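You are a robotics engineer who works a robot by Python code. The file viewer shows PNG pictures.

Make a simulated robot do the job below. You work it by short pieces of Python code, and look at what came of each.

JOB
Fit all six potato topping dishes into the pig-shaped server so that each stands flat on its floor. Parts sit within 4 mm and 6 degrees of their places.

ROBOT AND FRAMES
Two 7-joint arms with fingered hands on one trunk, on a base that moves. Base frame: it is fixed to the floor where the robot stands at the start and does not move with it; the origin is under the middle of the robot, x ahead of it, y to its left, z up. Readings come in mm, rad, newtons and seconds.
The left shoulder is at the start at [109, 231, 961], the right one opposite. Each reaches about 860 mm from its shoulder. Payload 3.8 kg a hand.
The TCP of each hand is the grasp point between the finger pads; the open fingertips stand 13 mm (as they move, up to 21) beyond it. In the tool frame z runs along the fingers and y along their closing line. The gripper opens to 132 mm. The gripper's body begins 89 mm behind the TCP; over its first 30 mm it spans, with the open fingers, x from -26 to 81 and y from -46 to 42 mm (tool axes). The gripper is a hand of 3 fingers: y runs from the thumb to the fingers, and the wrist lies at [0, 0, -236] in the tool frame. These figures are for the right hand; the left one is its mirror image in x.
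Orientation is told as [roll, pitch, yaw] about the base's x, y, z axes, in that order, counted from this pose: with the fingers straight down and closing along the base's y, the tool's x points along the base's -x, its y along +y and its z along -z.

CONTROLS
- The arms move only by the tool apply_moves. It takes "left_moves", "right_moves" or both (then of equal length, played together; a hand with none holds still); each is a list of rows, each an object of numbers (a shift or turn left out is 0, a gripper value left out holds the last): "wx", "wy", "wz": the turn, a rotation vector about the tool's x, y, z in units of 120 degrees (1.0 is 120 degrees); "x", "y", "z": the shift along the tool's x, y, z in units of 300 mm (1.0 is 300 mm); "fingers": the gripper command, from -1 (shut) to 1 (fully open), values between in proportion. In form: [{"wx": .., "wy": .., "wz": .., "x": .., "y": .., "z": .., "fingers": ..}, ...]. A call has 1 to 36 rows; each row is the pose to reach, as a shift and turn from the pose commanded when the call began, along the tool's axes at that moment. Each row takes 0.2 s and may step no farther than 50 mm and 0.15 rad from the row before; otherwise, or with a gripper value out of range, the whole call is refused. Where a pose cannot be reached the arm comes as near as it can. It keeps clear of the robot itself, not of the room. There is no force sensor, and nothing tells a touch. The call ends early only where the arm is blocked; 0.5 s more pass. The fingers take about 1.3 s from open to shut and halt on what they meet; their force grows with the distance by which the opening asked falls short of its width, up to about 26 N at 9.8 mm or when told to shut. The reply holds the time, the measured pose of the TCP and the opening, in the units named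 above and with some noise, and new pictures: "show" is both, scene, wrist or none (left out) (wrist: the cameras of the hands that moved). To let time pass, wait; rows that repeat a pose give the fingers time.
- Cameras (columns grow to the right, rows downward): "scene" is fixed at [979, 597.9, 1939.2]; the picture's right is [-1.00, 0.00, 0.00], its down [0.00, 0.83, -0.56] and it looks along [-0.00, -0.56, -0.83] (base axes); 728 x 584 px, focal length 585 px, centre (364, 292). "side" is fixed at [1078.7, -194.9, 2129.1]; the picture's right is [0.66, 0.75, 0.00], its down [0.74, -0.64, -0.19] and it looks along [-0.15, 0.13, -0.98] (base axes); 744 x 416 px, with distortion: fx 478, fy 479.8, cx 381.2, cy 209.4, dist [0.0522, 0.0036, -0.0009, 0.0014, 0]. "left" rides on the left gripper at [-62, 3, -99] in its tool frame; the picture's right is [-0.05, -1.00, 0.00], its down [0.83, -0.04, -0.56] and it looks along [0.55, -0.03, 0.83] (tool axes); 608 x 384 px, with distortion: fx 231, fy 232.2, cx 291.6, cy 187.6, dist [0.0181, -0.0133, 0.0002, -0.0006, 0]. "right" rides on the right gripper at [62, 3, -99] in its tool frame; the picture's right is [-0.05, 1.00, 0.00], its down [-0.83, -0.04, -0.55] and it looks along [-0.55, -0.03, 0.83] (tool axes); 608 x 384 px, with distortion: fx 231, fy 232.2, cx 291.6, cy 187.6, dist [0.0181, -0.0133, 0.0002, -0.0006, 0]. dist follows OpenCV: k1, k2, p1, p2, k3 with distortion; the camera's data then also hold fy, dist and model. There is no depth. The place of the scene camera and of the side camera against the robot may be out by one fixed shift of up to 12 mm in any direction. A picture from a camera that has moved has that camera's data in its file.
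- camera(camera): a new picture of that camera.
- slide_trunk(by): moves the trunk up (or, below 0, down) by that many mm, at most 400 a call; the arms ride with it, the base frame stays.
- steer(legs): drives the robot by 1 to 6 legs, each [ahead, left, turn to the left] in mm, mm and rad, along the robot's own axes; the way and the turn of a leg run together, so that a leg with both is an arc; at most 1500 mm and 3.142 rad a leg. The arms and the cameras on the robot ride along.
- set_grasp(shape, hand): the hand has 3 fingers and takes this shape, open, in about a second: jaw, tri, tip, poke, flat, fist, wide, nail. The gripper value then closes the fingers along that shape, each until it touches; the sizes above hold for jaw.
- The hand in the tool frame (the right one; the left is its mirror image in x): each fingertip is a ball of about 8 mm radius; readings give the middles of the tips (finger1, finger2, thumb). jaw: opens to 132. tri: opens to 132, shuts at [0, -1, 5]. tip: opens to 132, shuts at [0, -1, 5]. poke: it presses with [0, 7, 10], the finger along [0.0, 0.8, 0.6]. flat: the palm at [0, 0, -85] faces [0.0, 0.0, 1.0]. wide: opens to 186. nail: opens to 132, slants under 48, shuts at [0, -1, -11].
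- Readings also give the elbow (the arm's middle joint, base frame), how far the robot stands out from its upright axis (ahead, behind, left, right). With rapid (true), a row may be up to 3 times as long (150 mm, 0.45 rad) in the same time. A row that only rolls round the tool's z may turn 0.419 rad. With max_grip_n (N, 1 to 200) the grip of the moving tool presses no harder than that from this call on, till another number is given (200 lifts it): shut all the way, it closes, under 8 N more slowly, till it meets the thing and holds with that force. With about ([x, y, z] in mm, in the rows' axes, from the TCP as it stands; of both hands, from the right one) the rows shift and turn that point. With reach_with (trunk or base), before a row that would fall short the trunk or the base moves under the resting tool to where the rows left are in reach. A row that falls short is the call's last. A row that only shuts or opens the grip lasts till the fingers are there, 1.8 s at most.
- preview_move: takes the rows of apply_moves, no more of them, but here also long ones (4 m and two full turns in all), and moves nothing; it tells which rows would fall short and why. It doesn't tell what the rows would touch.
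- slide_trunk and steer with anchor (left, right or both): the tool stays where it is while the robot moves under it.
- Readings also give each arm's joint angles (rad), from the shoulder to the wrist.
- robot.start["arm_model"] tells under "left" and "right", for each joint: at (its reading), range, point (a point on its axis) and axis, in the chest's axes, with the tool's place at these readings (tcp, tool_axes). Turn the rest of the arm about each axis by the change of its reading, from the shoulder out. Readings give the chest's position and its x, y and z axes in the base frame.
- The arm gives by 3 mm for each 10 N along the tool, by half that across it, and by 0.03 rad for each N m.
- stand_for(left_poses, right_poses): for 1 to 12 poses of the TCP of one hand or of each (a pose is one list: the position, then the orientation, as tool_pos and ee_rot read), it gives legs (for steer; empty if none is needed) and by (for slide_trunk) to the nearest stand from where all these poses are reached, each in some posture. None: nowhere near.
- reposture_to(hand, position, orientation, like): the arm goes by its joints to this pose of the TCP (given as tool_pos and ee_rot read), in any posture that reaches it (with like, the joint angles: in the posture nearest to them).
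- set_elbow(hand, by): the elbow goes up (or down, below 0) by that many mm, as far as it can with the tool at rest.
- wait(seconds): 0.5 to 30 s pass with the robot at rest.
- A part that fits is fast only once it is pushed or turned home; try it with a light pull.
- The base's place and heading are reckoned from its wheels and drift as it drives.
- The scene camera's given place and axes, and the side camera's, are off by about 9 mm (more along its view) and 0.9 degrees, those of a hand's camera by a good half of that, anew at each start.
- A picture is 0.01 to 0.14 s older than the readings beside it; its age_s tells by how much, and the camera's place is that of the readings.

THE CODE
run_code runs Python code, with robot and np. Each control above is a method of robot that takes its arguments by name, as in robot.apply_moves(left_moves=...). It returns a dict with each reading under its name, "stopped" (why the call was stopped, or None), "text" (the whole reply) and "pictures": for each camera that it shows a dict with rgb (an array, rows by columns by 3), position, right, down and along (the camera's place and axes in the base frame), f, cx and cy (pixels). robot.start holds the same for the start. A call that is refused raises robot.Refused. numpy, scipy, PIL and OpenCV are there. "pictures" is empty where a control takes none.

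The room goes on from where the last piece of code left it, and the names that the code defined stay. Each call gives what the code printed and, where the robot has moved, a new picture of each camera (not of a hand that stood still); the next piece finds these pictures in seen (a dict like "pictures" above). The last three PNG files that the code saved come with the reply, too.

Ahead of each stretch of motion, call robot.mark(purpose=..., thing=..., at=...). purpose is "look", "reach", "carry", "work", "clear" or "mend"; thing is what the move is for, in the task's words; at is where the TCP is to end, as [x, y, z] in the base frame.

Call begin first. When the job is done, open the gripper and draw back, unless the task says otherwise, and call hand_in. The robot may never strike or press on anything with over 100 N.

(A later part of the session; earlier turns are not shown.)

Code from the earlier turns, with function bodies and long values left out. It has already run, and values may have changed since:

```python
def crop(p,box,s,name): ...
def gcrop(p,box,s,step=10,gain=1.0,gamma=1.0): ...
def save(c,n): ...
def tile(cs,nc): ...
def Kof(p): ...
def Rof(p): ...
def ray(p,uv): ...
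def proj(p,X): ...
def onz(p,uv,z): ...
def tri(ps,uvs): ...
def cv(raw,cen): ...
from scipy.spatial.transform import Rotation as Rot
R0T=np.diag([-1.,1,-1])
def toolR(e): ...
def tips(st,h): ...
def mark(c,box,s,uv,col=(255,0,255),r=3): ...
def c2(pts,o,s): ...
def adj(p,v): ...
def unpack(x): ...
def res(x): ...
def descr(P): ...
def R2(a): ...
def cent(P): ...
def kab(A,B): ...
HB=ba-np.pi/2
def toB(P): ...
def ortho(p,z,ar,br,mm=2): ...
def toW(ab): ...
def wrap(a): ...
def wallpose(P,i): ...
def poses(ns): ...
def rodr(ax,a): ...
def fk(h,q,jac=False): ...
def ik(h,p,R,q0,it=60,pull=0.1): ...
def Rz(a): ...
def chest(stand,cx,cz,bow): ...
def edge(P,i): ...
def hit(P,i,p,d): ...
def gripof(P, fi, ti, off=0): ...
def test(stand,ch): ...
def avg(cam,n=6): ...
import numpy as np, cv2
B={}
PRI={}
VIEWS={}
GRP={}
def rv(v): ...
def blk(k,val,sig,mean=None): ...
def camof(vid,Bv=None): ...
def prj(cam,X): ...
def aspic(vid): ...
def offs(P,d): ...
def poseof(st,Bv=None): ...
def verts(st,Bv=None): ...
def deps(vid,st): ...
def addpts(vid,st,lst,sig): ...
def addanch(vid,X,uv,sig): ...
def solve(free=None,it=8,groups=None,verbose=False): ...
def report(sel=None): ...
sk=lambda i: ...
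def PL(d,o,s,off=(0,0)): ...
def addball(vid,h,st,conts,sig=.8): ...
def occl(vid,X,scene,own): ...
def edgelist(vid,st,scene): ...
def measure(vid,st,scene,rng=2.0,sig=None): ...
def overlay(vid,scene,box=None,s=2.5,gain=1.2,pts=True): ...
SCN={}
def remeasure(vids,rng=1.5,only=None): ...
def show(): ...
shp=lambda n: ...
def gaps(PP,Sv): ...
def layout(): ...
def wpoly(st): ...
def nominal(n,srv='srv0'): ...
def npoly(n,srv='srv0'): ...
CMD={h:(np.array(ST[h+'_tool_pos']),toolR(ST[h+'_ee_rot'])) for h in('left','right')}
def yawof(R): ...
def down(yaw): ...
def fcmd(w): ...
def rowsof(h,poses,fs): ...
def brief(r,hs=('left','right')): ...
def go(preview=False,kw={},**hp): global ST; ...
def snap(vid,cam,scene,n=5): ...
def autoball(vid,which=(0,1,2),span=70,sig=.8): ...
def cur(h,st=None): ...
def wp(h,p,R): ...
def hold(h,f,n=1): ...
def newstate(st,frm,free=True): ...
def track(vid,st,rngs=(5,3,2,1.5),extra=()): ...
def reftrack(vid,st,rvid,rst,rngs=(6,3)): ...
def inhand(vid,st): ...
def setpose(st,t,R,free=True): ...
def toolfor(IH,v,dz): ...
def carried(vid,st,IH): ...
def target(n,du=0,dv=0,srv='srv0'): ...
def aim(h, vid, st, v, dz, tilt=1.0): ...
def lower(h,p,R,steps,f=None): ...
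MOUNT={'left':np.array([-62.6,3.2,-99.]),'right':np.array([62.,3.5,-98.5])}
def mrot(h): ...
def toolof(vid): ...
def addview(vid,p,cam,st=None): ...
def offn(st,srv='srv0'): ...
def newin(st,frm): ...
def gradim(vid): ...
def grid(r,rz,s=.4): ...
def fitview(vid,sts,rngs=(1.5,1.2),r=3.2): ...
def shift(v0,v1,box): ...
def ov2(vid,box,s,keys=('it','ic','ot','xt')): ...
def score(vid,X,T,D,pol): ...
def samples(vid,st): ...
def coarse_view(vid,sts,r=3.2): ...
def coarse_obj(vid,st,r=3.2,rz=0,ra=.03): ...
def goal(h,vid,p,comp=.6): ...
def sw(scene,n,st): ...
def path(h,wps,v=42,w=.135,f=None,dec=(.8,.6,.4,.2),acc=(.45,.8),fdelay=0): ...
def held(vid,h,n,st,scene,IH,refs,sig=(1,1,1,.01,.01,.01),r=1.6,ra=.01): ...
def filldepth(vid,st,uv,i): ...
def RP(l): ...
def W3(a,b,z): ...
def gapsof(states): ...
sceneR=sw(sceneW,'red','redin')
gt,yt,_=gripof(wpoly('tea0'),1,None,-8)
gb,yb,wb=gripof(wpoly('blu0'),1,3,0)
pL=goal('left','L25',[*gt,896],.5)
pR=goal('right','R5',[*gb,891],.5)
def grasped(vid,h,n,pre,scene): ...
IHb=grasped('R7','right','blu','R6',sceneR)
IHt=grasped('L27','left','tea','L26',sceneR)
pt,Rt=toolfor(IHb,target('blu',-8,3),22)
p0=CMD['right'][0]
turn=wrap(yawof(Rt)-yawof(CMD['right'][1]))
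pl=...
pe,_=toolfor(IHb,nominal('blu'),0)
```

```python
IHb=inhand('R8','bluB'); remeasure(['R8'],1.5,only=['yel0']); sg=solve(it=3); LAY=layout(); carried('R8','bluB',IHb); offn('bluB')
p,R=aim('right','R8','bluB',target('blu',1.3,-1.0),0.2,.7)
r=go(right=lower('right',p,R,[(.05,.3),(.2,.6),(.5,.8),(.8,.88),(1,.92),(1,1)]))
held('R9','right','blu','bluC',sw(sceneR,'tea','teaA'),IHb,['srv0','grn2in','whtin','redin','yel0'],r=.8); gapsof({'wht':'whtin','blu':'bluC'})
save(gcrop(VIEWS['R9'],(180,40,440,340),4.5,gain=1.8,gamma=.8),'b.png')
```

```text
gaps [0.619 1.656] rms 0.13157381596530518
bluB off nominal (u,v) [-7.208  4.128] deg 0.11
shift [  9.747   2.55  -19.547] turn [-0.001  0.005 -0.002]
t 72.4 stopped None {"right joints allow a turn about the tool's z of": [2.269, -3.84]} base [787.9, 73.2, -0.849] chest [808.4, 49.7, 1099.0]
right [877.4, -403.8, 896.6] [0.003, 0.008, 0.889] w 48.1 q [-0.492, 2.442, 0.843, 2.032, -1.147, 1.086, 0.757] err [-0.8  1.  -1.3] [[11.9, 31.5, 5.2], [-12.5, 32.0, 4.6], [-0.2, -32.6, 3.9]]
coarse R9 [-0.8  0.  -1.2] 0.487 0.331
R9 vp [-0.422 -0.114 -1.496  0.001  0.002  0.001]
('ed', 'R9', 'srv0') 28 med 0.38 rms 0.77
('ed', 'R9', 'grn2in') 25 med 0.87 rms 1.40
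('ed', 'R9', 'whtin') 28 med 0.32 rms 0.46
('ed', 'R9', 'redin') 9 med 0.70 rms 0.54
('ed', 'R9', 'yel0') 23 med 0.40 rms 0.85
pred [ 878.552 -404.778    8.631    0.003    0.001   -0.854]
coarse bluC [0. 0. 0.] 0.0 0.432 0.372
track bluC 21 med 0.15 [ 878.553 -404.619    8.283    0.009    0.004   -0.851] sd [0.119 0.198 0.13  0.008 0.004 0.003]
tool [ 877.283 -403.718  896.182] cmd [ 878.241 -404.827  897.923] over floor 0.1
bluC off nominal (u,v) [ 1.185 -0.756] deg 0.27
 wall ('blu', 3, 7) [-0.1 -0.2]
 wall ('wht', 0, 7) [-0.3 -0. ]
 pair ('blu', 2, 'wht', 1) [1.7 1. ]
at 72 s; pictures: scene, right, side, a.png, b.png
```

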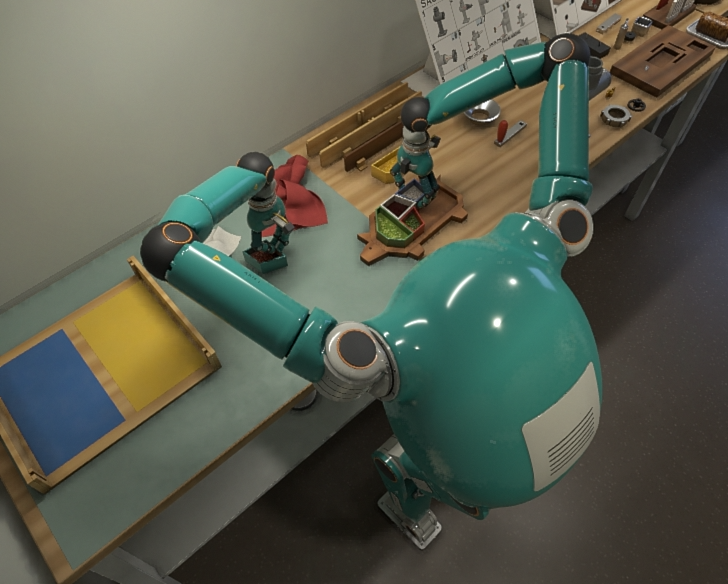

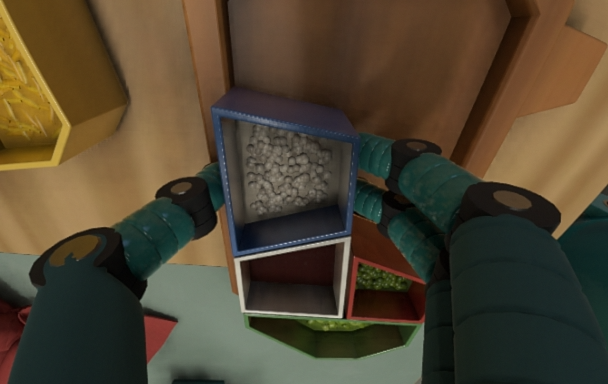

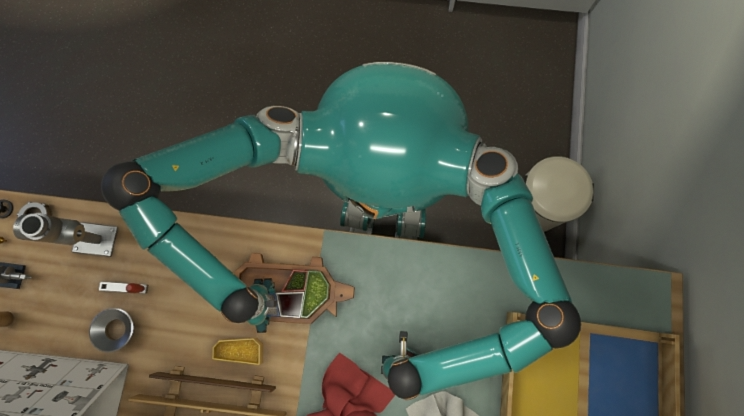

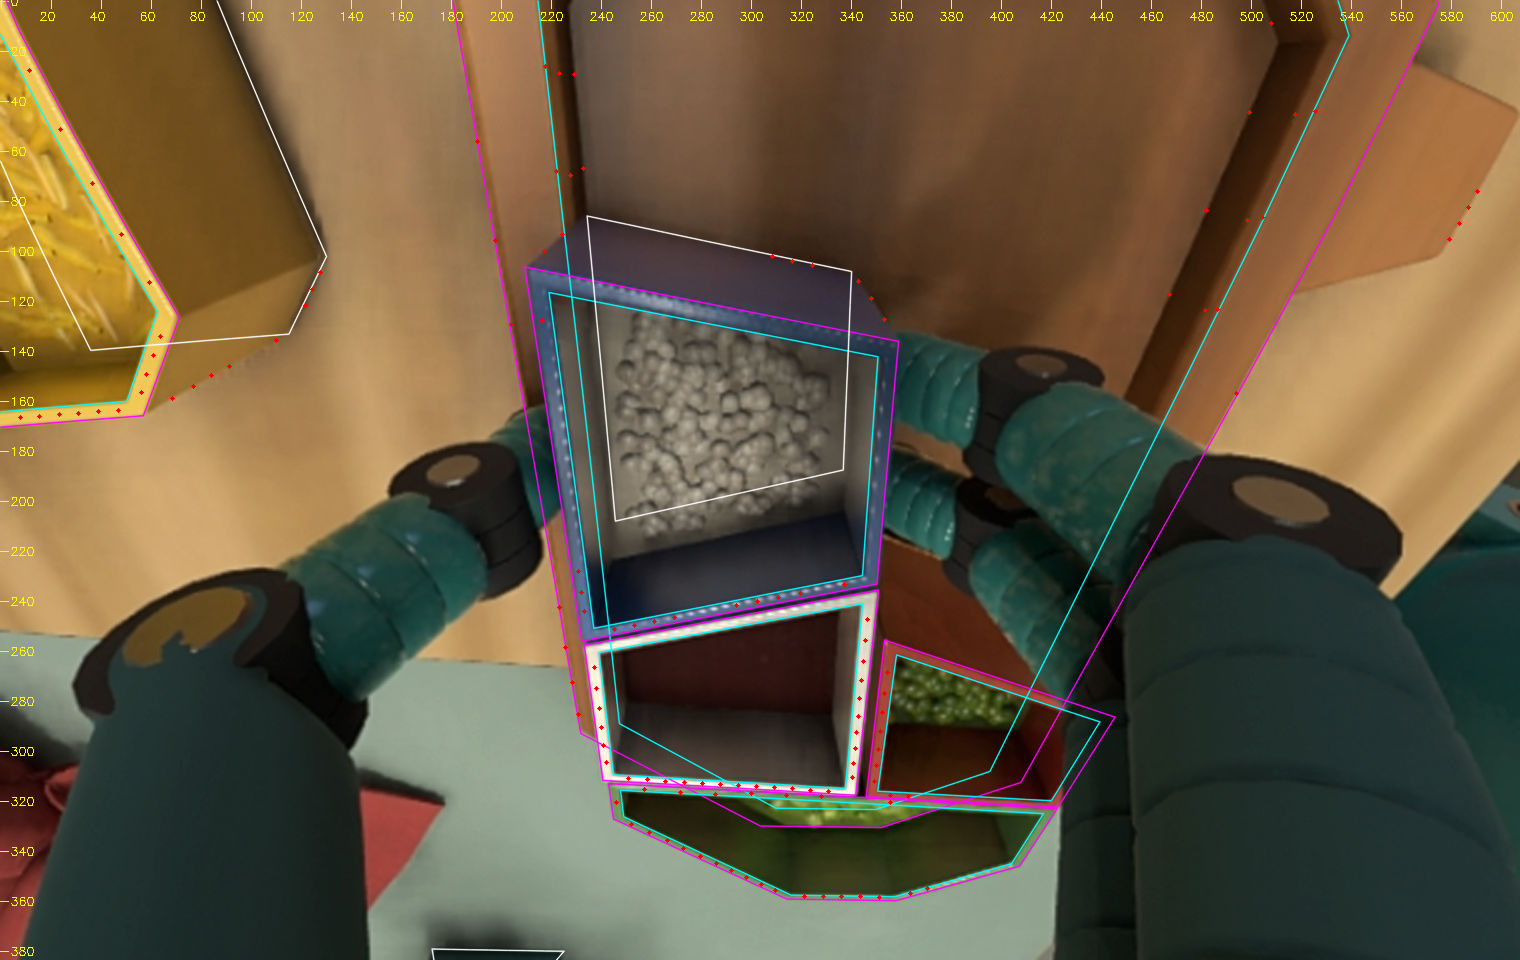

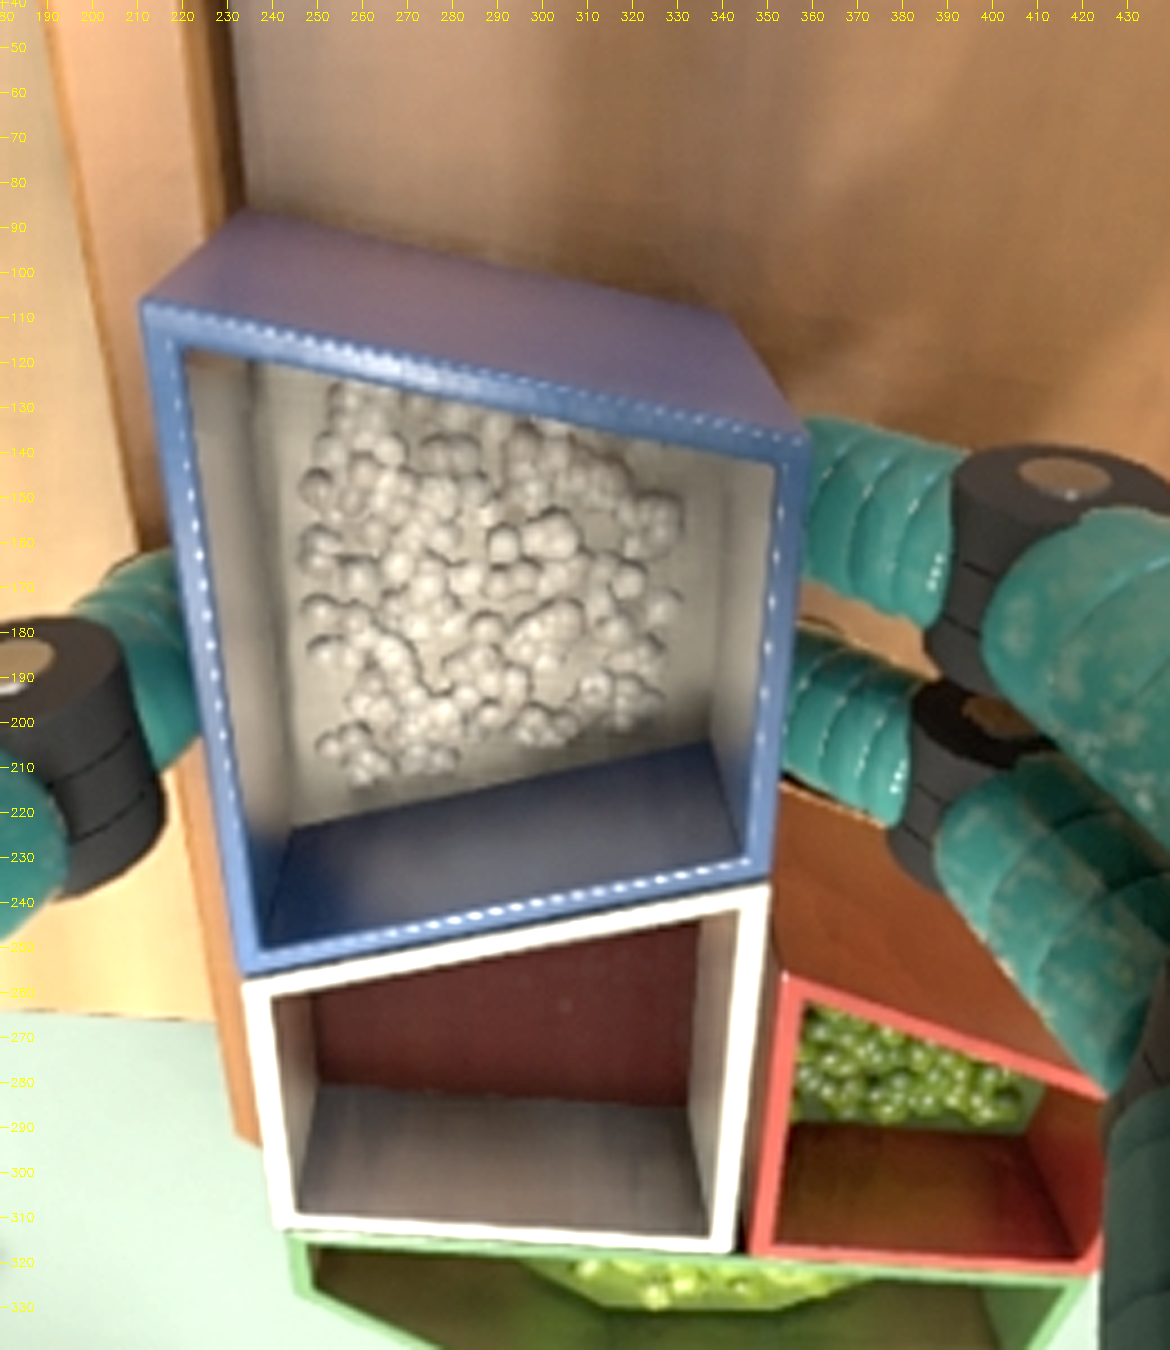

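```python
robot.mark(purpose="clear",thing="blue topping dish",at=[877.,-404.,950.])
r=go(right=hold('right',fcmd(68),3))
newin('bluin','bluC'); sceneB=sw(sw(sceneR,'tea','teaA'),'blu','bluin'); snap('R10','right',sceneB,4); fitview('R10',['srv0','grn2in','whtin','redin','yel0']); coarse_obj('R10','bluin',1.6,0,.01); track('R10','bluin',(1.5,1.2)); offn('bluin')
Py=wpoly('yel0'); a,b,d,nn=edge(Py,5); a1,b1,d1,n1=edge(Py,1); off=((a1+b1)/2-(a+b)/2)@d+2; print('off',off,np.linalg.norm(b-a),np.linalg.norm(b1-a1))
gy,yy,wy=gripof(Py,5,1,off); print(toB(gy),np.degrees(wrap(yy-HB)),wy,(cent(Py)-gy)@R2(yy)); print((Py-gy)@R2(yy))
q0=CMD['right'][0]; tr=wrap(yy-yawof(CMD['right'][1])); print(tr)
pr=path('right',[[q0[0],q0[1],940,0],[*(q0[:2]*.6+gy*.4),965,tr*.45],[*gy,945,tr,down(yy)]],v=36,w=.14,f=1.,fdelay=3); r=go(True,right=pr)
if 'every row' in r['text']:
    robot.mark(purpose="reach",thing="yellow topping dish",at=[float(gy[0]),float(gy[1]),891.])
    r=go(right=pr); snap('R11','right',sceneB,4); fitview('R11',['yel0']); save(overlay('R11',sceneB),'a.png')
```

```text
t 73.9 stopped None {"right joints allow a turn about the tool's z of": [2.269, -3.84]} base [787.9, 73.2, -0.849] chest [808.4, 49.7, 1099.0]
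right [877.5, -404.3, 897.4] [0.002, 0.01, 0.889] w 67.2 q [-0.492, 2.442, 0.841, 2.032, -1.148, 1.084, 0.757] err [-0.7  0.5 -0.5] [[11.7, 41.7, 5.0], [-11.4, 42.6, 5.1], [-1.2, -43.3, 3.8]]
coarse R10 [-0.8  0.  -1.2] 0.489 0.336
R10 vp [-0.66  -0.383 -1.547  0.002  0.001  0.001]
('ed', 'R10', 'srv0') 30 med 0.49 rms 0.95
('ed', 'R10', 'grn2in') 27 med 1.04 rms 1.35
('ed', 'R10', 'whtin') 40 med 0.34 rms 0.48
('ed', 'R10', 'redin') 15 med 0.07 rms 0.58
('ed', 'R10', 'yel0') 25 med 0.43 rms 1.18
coarse bluin [-0.4 -0.8  0. ] 0.0 0.465 0.369
track bluin 27 med 0.30 [ 878.098 -405.225    0.025    0.      -0.      -0.854] sd [0.061 0.062 0.045 0.001 0.001 0.002]
bluin off nominal (u,v) [ 0.433 -0.853] deg 0.13
off -8.001635624945305 46.577069590934364 27.044273595596923
[[1006.976  334.581]] 10.55466647324863 114.32571188332608 [-3.576  3.738]
[[ 31.29   57.163]
 [ 11.521 -57.04 ]
 [-15.521 -57.328]
 [-30.864 -41.807]
 [-30.984  41.813]
 [-15.287  57.163]]
-1.5440085228864089
15 every row is in reach
right fingertips at the last pose, as now bent (base frame): [[936.0, -489.0, 939.0], [955.0, -504.0, 939.0], [893.0, -564.0, 940.0]]
t 77.3 stopped None {"right joints allow a turn about the tool's z of": [1.047, -4.887]} base [787.9, 73.2, -0.849] chest [808.1, 49.7, 1099.5]
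right [918.4, -529.7, 944.5] [0.001, 0.004, -0.658] w 131.3 q [-0.677, 2.566, 0.983, 1.415, -0.986, 1.299, 1.869] err [-1.  -0.  -0.5] [[11.6, 74.2, 5.4], [-12.0, 73.2, 4.9], [0.1, -75.0, 3.8]]
coarse R11 [-0.8 -0.8 -0.4] 0.432 0.308
R11 vp [-0.372 -1.098 -0.517  0.     0.002  0.001]
('ed', 'R11', 'yel0') 56 med 0.51 rms 0.70
at 77 s; pictures: scene, right, side, a.png
```

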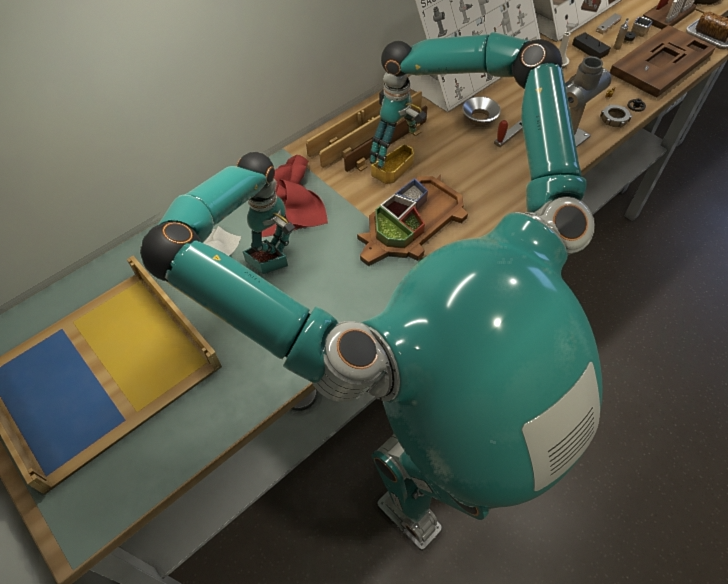

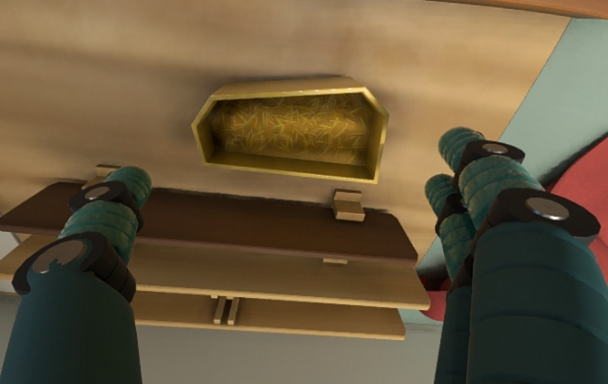

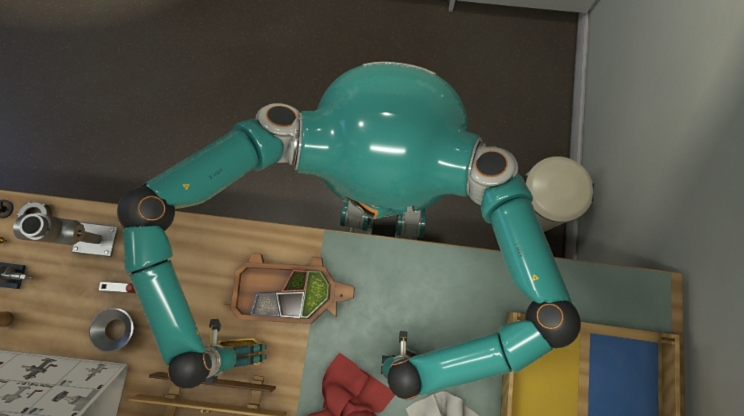

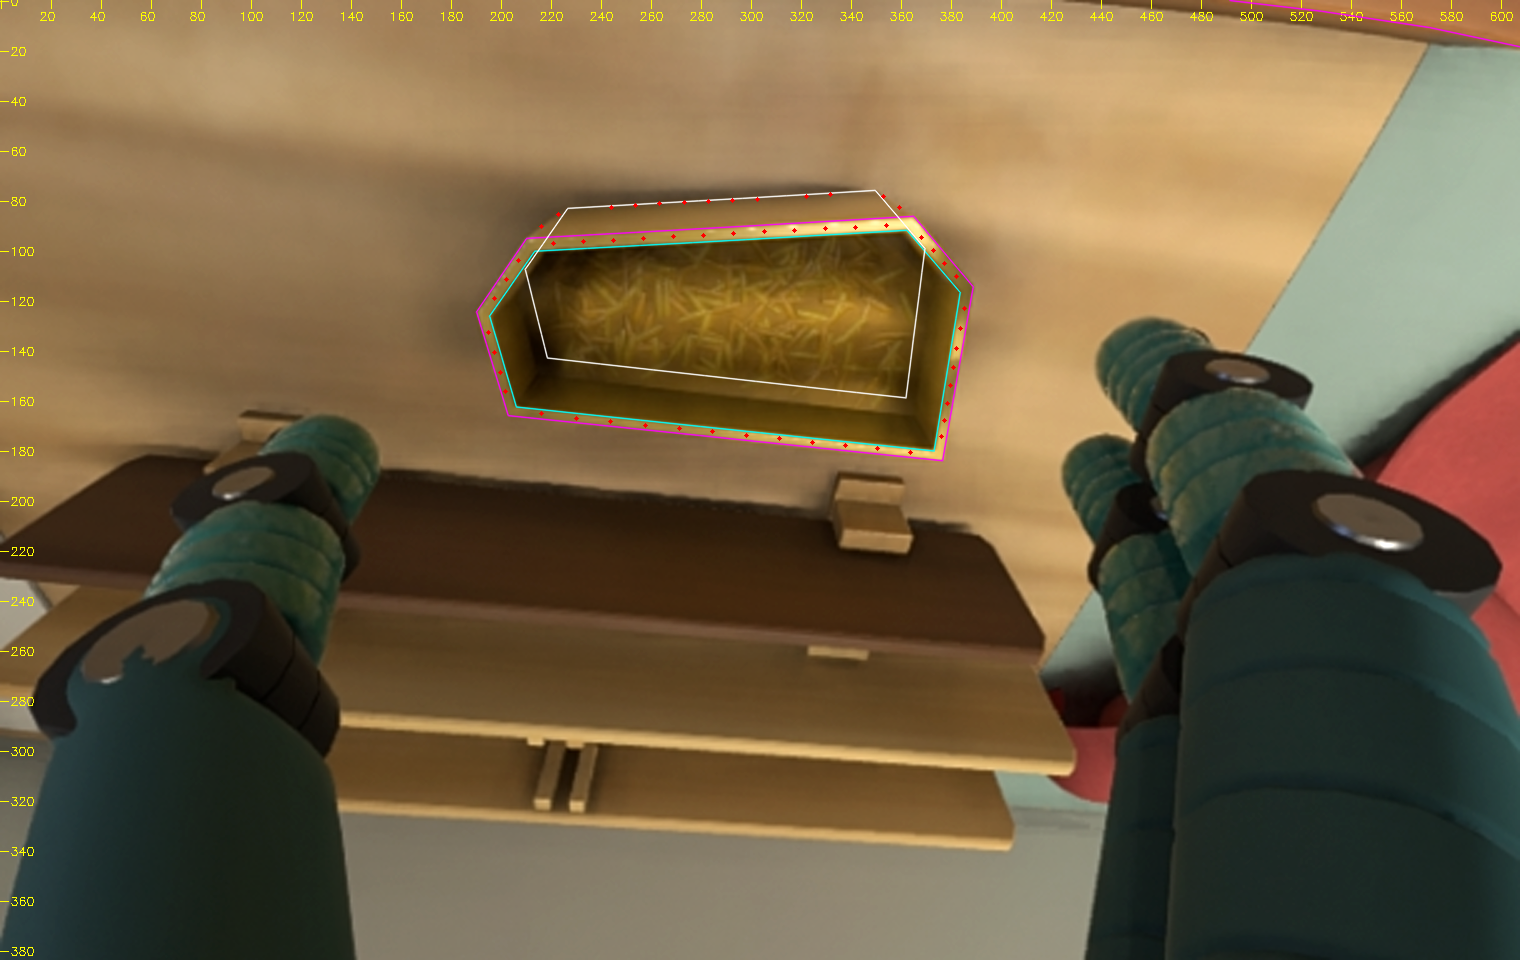

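```python
remeasure(['R11'],1.5,only=['yel0']); snap('sc5','scene',sceneB,6); snap('sd5','side',sceneB,6); remeasure(['sd5','sc5'],1.5,only=['bluin']); sg=solve(it=3); LAY=layout(); [offn(s) for s in('grn2in','whtin','redin','bluin')]
gy,yy,wy=gripof(wpoly('yel0'),5,1,-5); pR=goal('right','R11',[*gy,891],.5); pR[2]=893.
pr=path('right',[wp('right',pR,down(yy))],v=18)
pt,Rt=toolfor(IHt,target('tea',-12,3.5),21); p0=CMD['left'][0]; turn=wrap(yawof(Rt)-yawof(CMD['left'][1])); print(pt,turn,Rot.from_matrix(Rt@R0T).as_euler('xyz'))
pl=path('left',[[p0[0],p0[1],930,0],[*(p0[:2]*.78+pt[:2]*.22),975,turn*.22],[*(p0[:2]*.15+pt[:2]*.85),976,turn*.88],[pt[0],pt[1],960,turn],[*pt,turn,Rt]],v=40,dec=(.85,.7,.55,.4,.3,.2)); r=go(True,left=pl,right=pr)
if 'every row' in r['text']:
    pe,_=toolfor(IHt,nominal('tea'),0); robot.mark(purpose="carry",thing="teal topping dish",at=[float(x) for x in pe])
    r=go(left=pl,right=pr); held('L28','left','tea','teaB',sceneB,IHt,['srv0','grn2in','whtin','redin','bluin'],r=1.2); gapsof({'red':'redin','blu':'bluin','tea':'teaB'})
```

```text
gaps [0.573 1.745] rms 0.12075127618440751
grn2in off nominal (u,v) [0.55  0.424] deg -0.17
whtin off nominal (u,v) [ 0.936 -0.665] deg -0.29
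redin off nominal (u,v) [1.914 0.267] deg 0.36
bluin off nominal (u,v) [ 0.455 -0.786] deg 0.07
[ 811.885 -340.48   924.063] -1.5619961389150228 [ 0.005 -0.004  0.807]
18 every row is in reach
left fingertips at the last pose, as now bent (base frame): [[814.0, -327.0, 918.0], [797.0, -344.0, 919.0], [816.0, -345.0, 920.0]]
right fingertips at the last pose, as now bent (base frame): [[958.0, -466.0, 887.0], [977.0, -481.0, 887.0], [877.0, -591.0, 888.0]]
t 81.2 stopped None {"left joints allow a turn about the tool's z of": [4.712, -1.745], "right joints allow a turn about the tool's z of": [1.047, -4.887]} base [787.9, 73.2, -0.849] chest [807.9, 49.7, 1101.2]
left [809.5, -339.9, 922.3] [0.003, -0.005, 0.811] w 0.3 q [2.402, -0.035, -1.473, 1.161, -1.196, 1.415, 1.749] err [-2.4  0.6 -1.8] [[-11.5, 7.1, 4.9], [11.9, 6.1, 3.8], [-0.1, -7.6, 2.6]]
right [922.5, -532.0, 892.3] [0.002, 0.004, -0.657] w 131.3 q [-0.883, 2.569, 1.129, 1.412, -1.108, 1.243, 1.911] err [-0.1 -0.3 -0.7] [[11.6, 74.2, 5.4], [-12.0, 73.2, 4.9], [0.1, -75.0, 3.8]]
coarse L28 [-0.8 -0.8 -0.8] 0.489 0.343
L28 vp [-1.091 -0.337 -0.492 -0.    -0.     0.001]
('ed', 'L28', 'srv0') 8 med 0.40 rms 0.63
('ed', 'L28', 'whtin') 33 med 0.29 rms 0.24
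('ed', 'L28', 'redin') 16 med 0.48 rms 0.58
('ed', 'L28', 'bluin') 30 med 0.16 rms 0.72
pred [ 828.179 -358.531   27.397   -0.001   -0.002   -1.562]
coarse teaB [ 0.  -0.8  0. ] -0.01 0.5 0.401
track teaB 25 med 0.30 [ 827.852 -358.788   27.127    0.006    0.006   -1.573] sd [0.135 0.394 0.239 0.007 0.003 0.002]
tool [ 809.35  -339.168  922.185] cmd [ 811.885 -340.48   924.063] over floor 18.9
teaB off nominal (u,v) [-13.143   6.201] deg -0.46
 wall ('blu', 3, 7) [-0.3 -0.2]
 wall ('tea', 1, 3) [-5.9 -5.3]
 wall ('red', 2, 3) [0.4 0.1]
 pair ('blu', 1, 'tea', 3) [10.3 10. ]
 pair ('red', 1, 'tea', 2) [18.6 17.3]
at 81 s; pictures: scene, right, left, side, a.png
```

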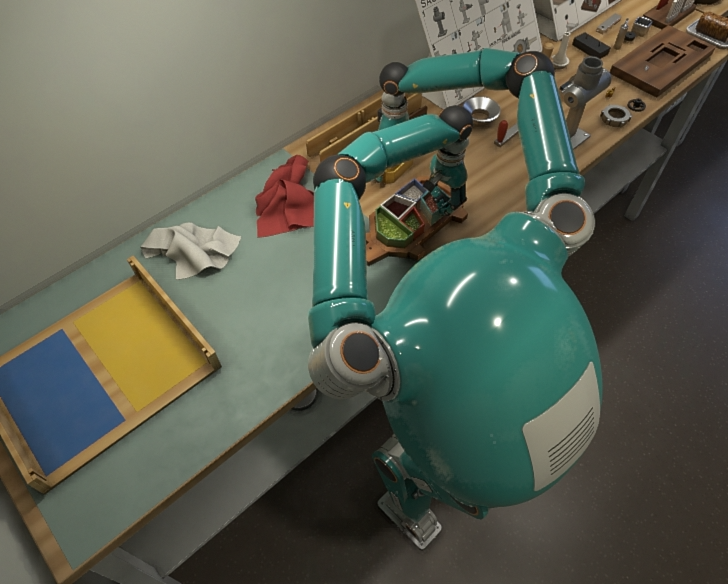

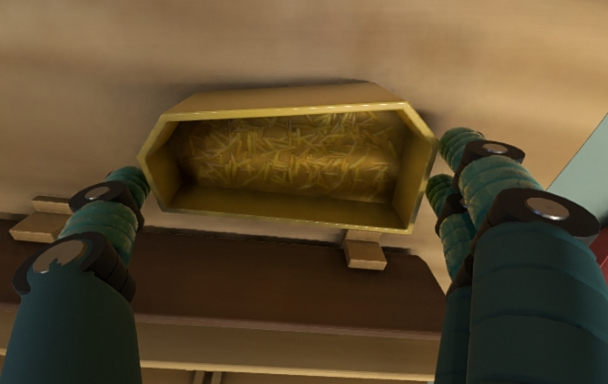

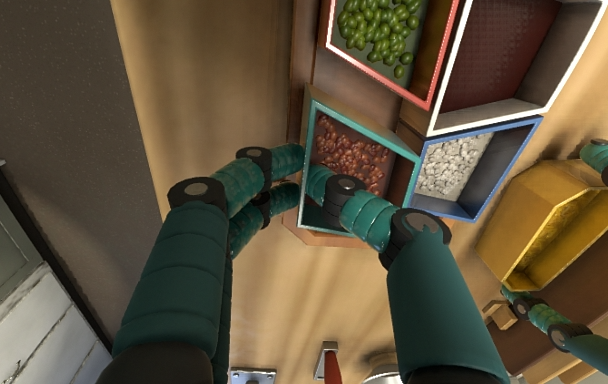

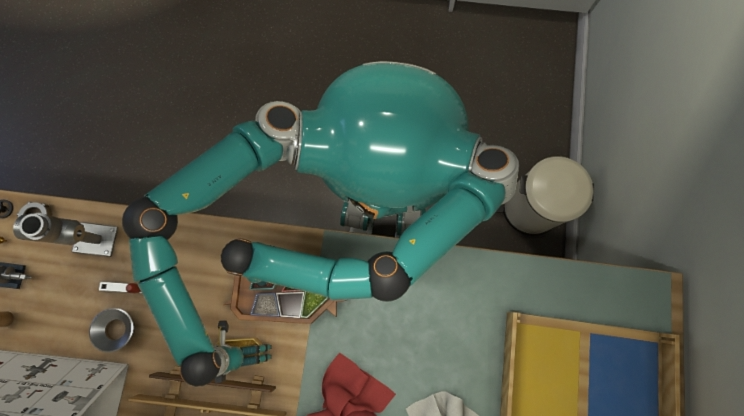

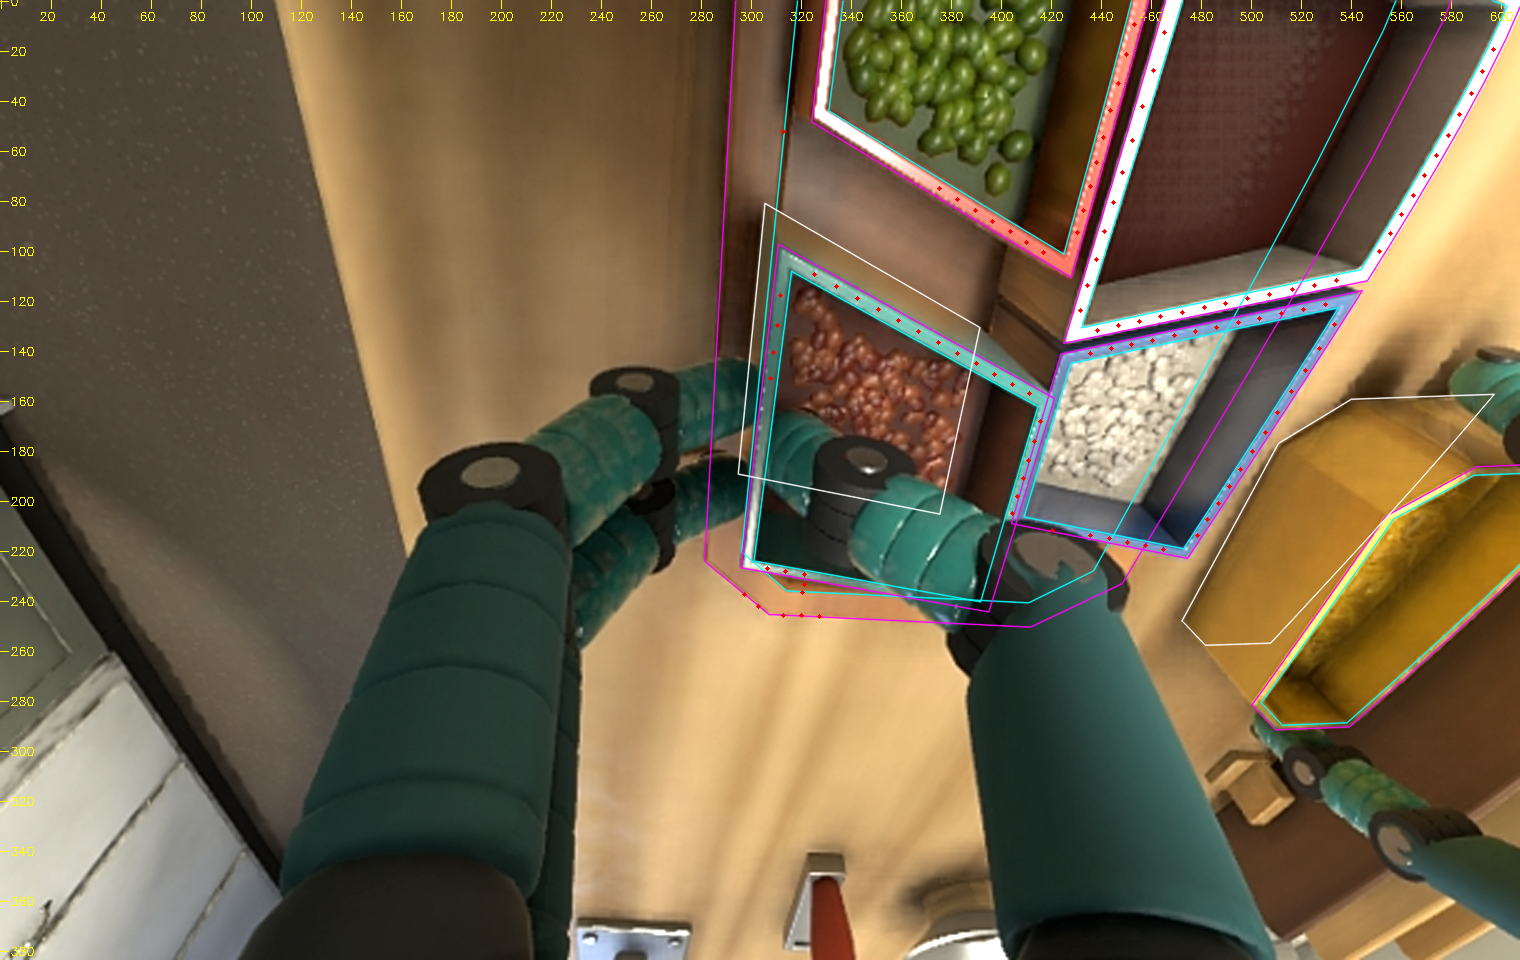

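```python
snap('R12','right',sw(sceneB,'tea','teaB'),4); fitview('R12',['yel0']); t,R=toolof('R12'); print('right tool',t,R.T@(np.r_[gy,t[2]]-t),wrap(yawof(R)-yy))
IHt=inhand('L28','teaB')
p,R=aim('left','L28','teaB',target('tea',-10,-.7),2.,.7)
r=go(left=lower('left',p,R,[(.6,.05),(1,.15),(1,.35),(1,.65),(1,.88),(1,1)]))
held('L29','left','tea','teaC',sceneB,IHt,['srv0','whtin','redin','bluin'],r=.8); gapsof({'red':'redin','blu':'bluin','tea':'teaC'})
save(overlay('L29',SCN['L29'],(230,0,608,320),4,gain=1.5),'a.png')
```

```text
coarse R12 [ 0.  -0.4 -0.4] 0.431 0.27
R12 vp [ 0.322 -0.582 -0.53   0.001  0.001  0.001]
('ed', 'R12', 'yel0') 68 med 0.49 rms 1.02
right tool [ 922.068 -531.748  891.618] [0.27  0.069 0.001] 0.0021687272794985724
shift [  6.837  -2.565 -17.087] turn [-0.004 -0.004  0.008]
t 82.7 stopped None {"left joints allow a turn about the tool's z of": [4.712, -1.745]} base [787.9, 73.2, -0.849] chest [807.8, 49.7, 1101.2]
left [816.3, -342.9, 905.7] [-0.002, 0.0, 0.81] w 0.3 q [2.372, -0.031, -1.499, 1.175, -1.22, 1.384, 1.747] err [-2.4  0.1 -1.3] [[-11.5, 7.1, 4.9], [11.9, 6.1, 3.8], [-0.1, -7.6, 2.6]]
coarse L29 [-0.8  0.   0.8] 0.487 0.329
L29 vp [-0.658  0.605  0.481 -0.003 -0.     0.   ]
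('ed', 'L29', 'srv0') 27 med 0.62 rms 0.76
('ed', 'L29', 'whtin') 28 med 0.33 rms 0.37
('ed', 'L29', 'redin') 16 med 0.67 rms 0.65
('ed', 'L29', 'bluin') 33 med 0.32 rms 0.49
pred [ 834.607 -362.412   10.323   -0.002    0.007   -1.573]
coarse teaC [ 0.  -0.4 -0.8] 0.01 0.534 0.465
track teaC 24 med 0.17 [ 834.464 -362.327   10.309    0.001    0.011   -1.573] sd [0.137 0.411 0.241 0.007 0.004 0.002]
tool [ 816.149 -342.498  905.231] cmd [ 818.722 -343.045  906.976] over floor 2.1
teaC off nominal (u,v) [-11.067  -1.006] deg -0.48
 wall ('blu', 3, 7) [-0.3 -0.2]
 wall ('tea', 1, 3) [1.3 2. ]
 wall ('red', 2, 3) [0.4 0.1]
 pair ('blu', 1, 'tea', 3) [3.  2.6]
 pair ('red', 1, 'tea', 2) [13.8 12.5]
at 83 s; pictures: scene, left, side, a.png
```

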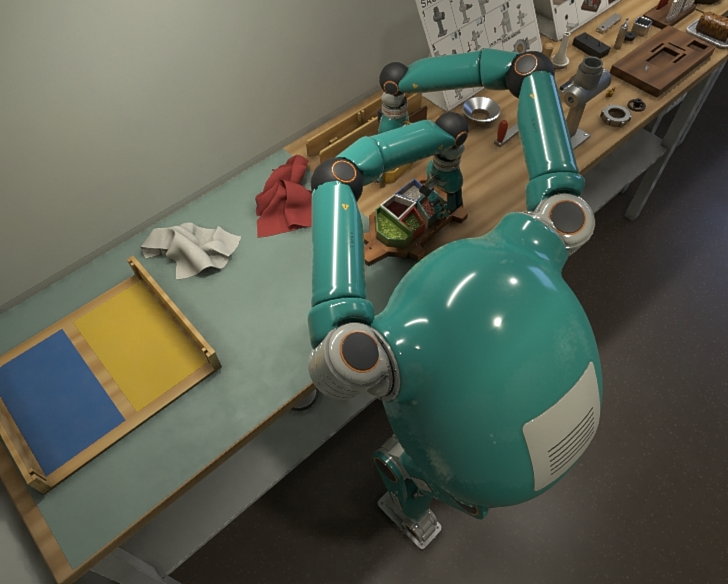

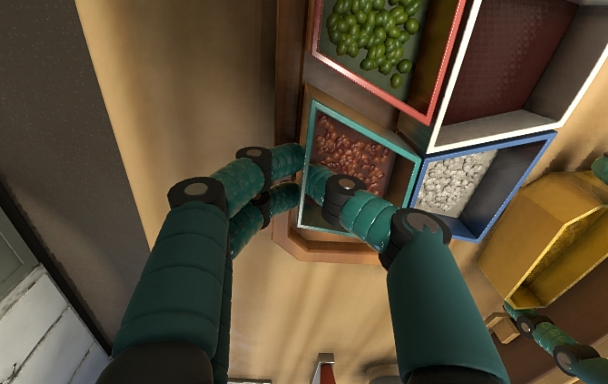

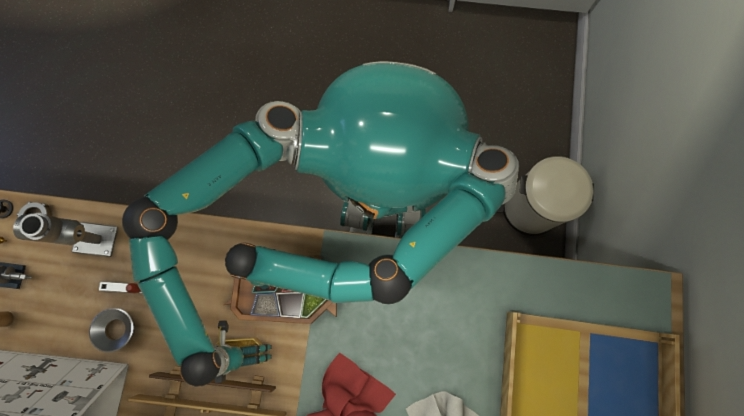

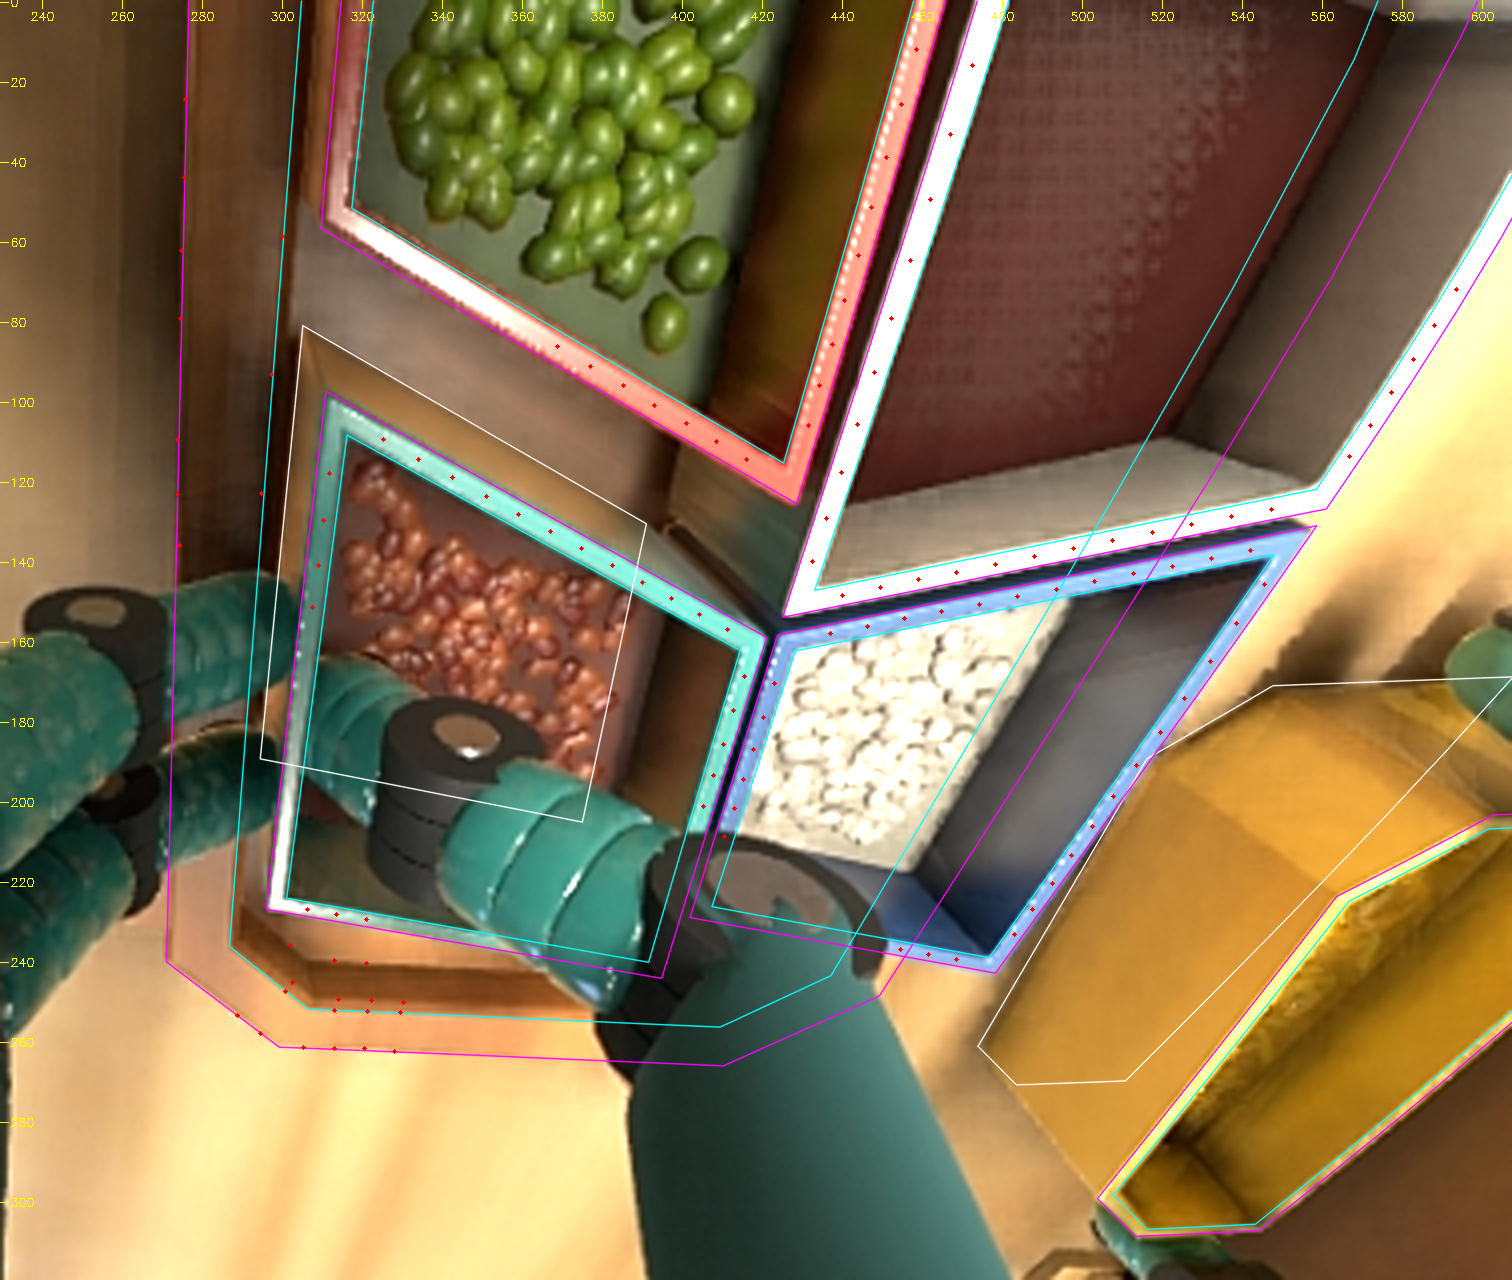

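```python
p,R=aim('left','L29','teaC',target('tea',1.2,-.2),-1.2,.6)
r=go(left=lower('left',p,R,[(.4,0),(.8,.1),(1,.3),(1,.7),(1,1)]))
held('L30','left','tea','teaD',sceneB,IHt,['srv0','whtin','redin','bluin'],r=.8); gapsof({'red':'redin','blu':'bluin','tea':'teaD'})
save(overlay('L30',SCN['L30'],(230,0,608,320),4,gain=1.5),'a.png')
```

```text
shift [ 7.602  9.221 -3.436] turn [-0.001 -0.006  0.008]
t 83.8 stopped None {"left joints allow a turn about the tool's z of": [4.712, -1.745]} base [787.9, 73.2, -0.849] chest [807.9, 49.8, 1101.2]
left [825.6, -332.7, 902.8] [-0.006, -0.006, 0.82] w 0.3 q [2.368, 0.007, -1.51, 1.246, -1.227, 1.37, 1.789] err [-0.7  1.1 -0.7] [[-11.5, 7.1, 4.9], [11.9, 6.1, 3.8], [-0.1, -7.6, 2.6]]
coarse L30 [-1.6 -0.4 -0.8] 0.509 0.348
L30 vp [-1.197  0.059 -1.06  -0.002  0.    -0.002]
('ed', 'L30', 'srv0') 35 med 0.44 rms 0.68
('ed', 'L30', 'whtin') 42 med 0.55 rms 0.68
('ed', 'L30', 'redin') 21 med 0.65 rms 0.86
('ed', 'L30', 'bluin') 28 med 0.37 rms 0.59
pred [ 843.474 -352.899    7.944   -0.003   -0.      -1.564]
coarse teaD [-0.4  0.   0. ] -0.01 0.537 0.479
track teaD 24 med 0.16 [ 843.453 -352.656    8.519   -0.003   -0.      -1.563] sd [0.132 0.394 0.235 0.007 0.003 0.002]
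tool [ 824.59  -333.127  902.698] cmd [ 826.323 -333.824  903.539] over floor 0.3
teaD off nominal (u,v) [ 2.133 -0.699] deg 0.08
 wall ('blu', 3, 7) [-0.3 -0.2]
 wall ('tea', 1, 3) [1.3 1.2]
 wall ('red', 2, 3) [0.4 0.1]
 pair ('blu', 1, 'tea', 3) [1.6 1.6]
 pair ('red', 1, 'tea', 2) [1.7 0.9]
at 84 s; pictures: scene, left, side, a.png
```

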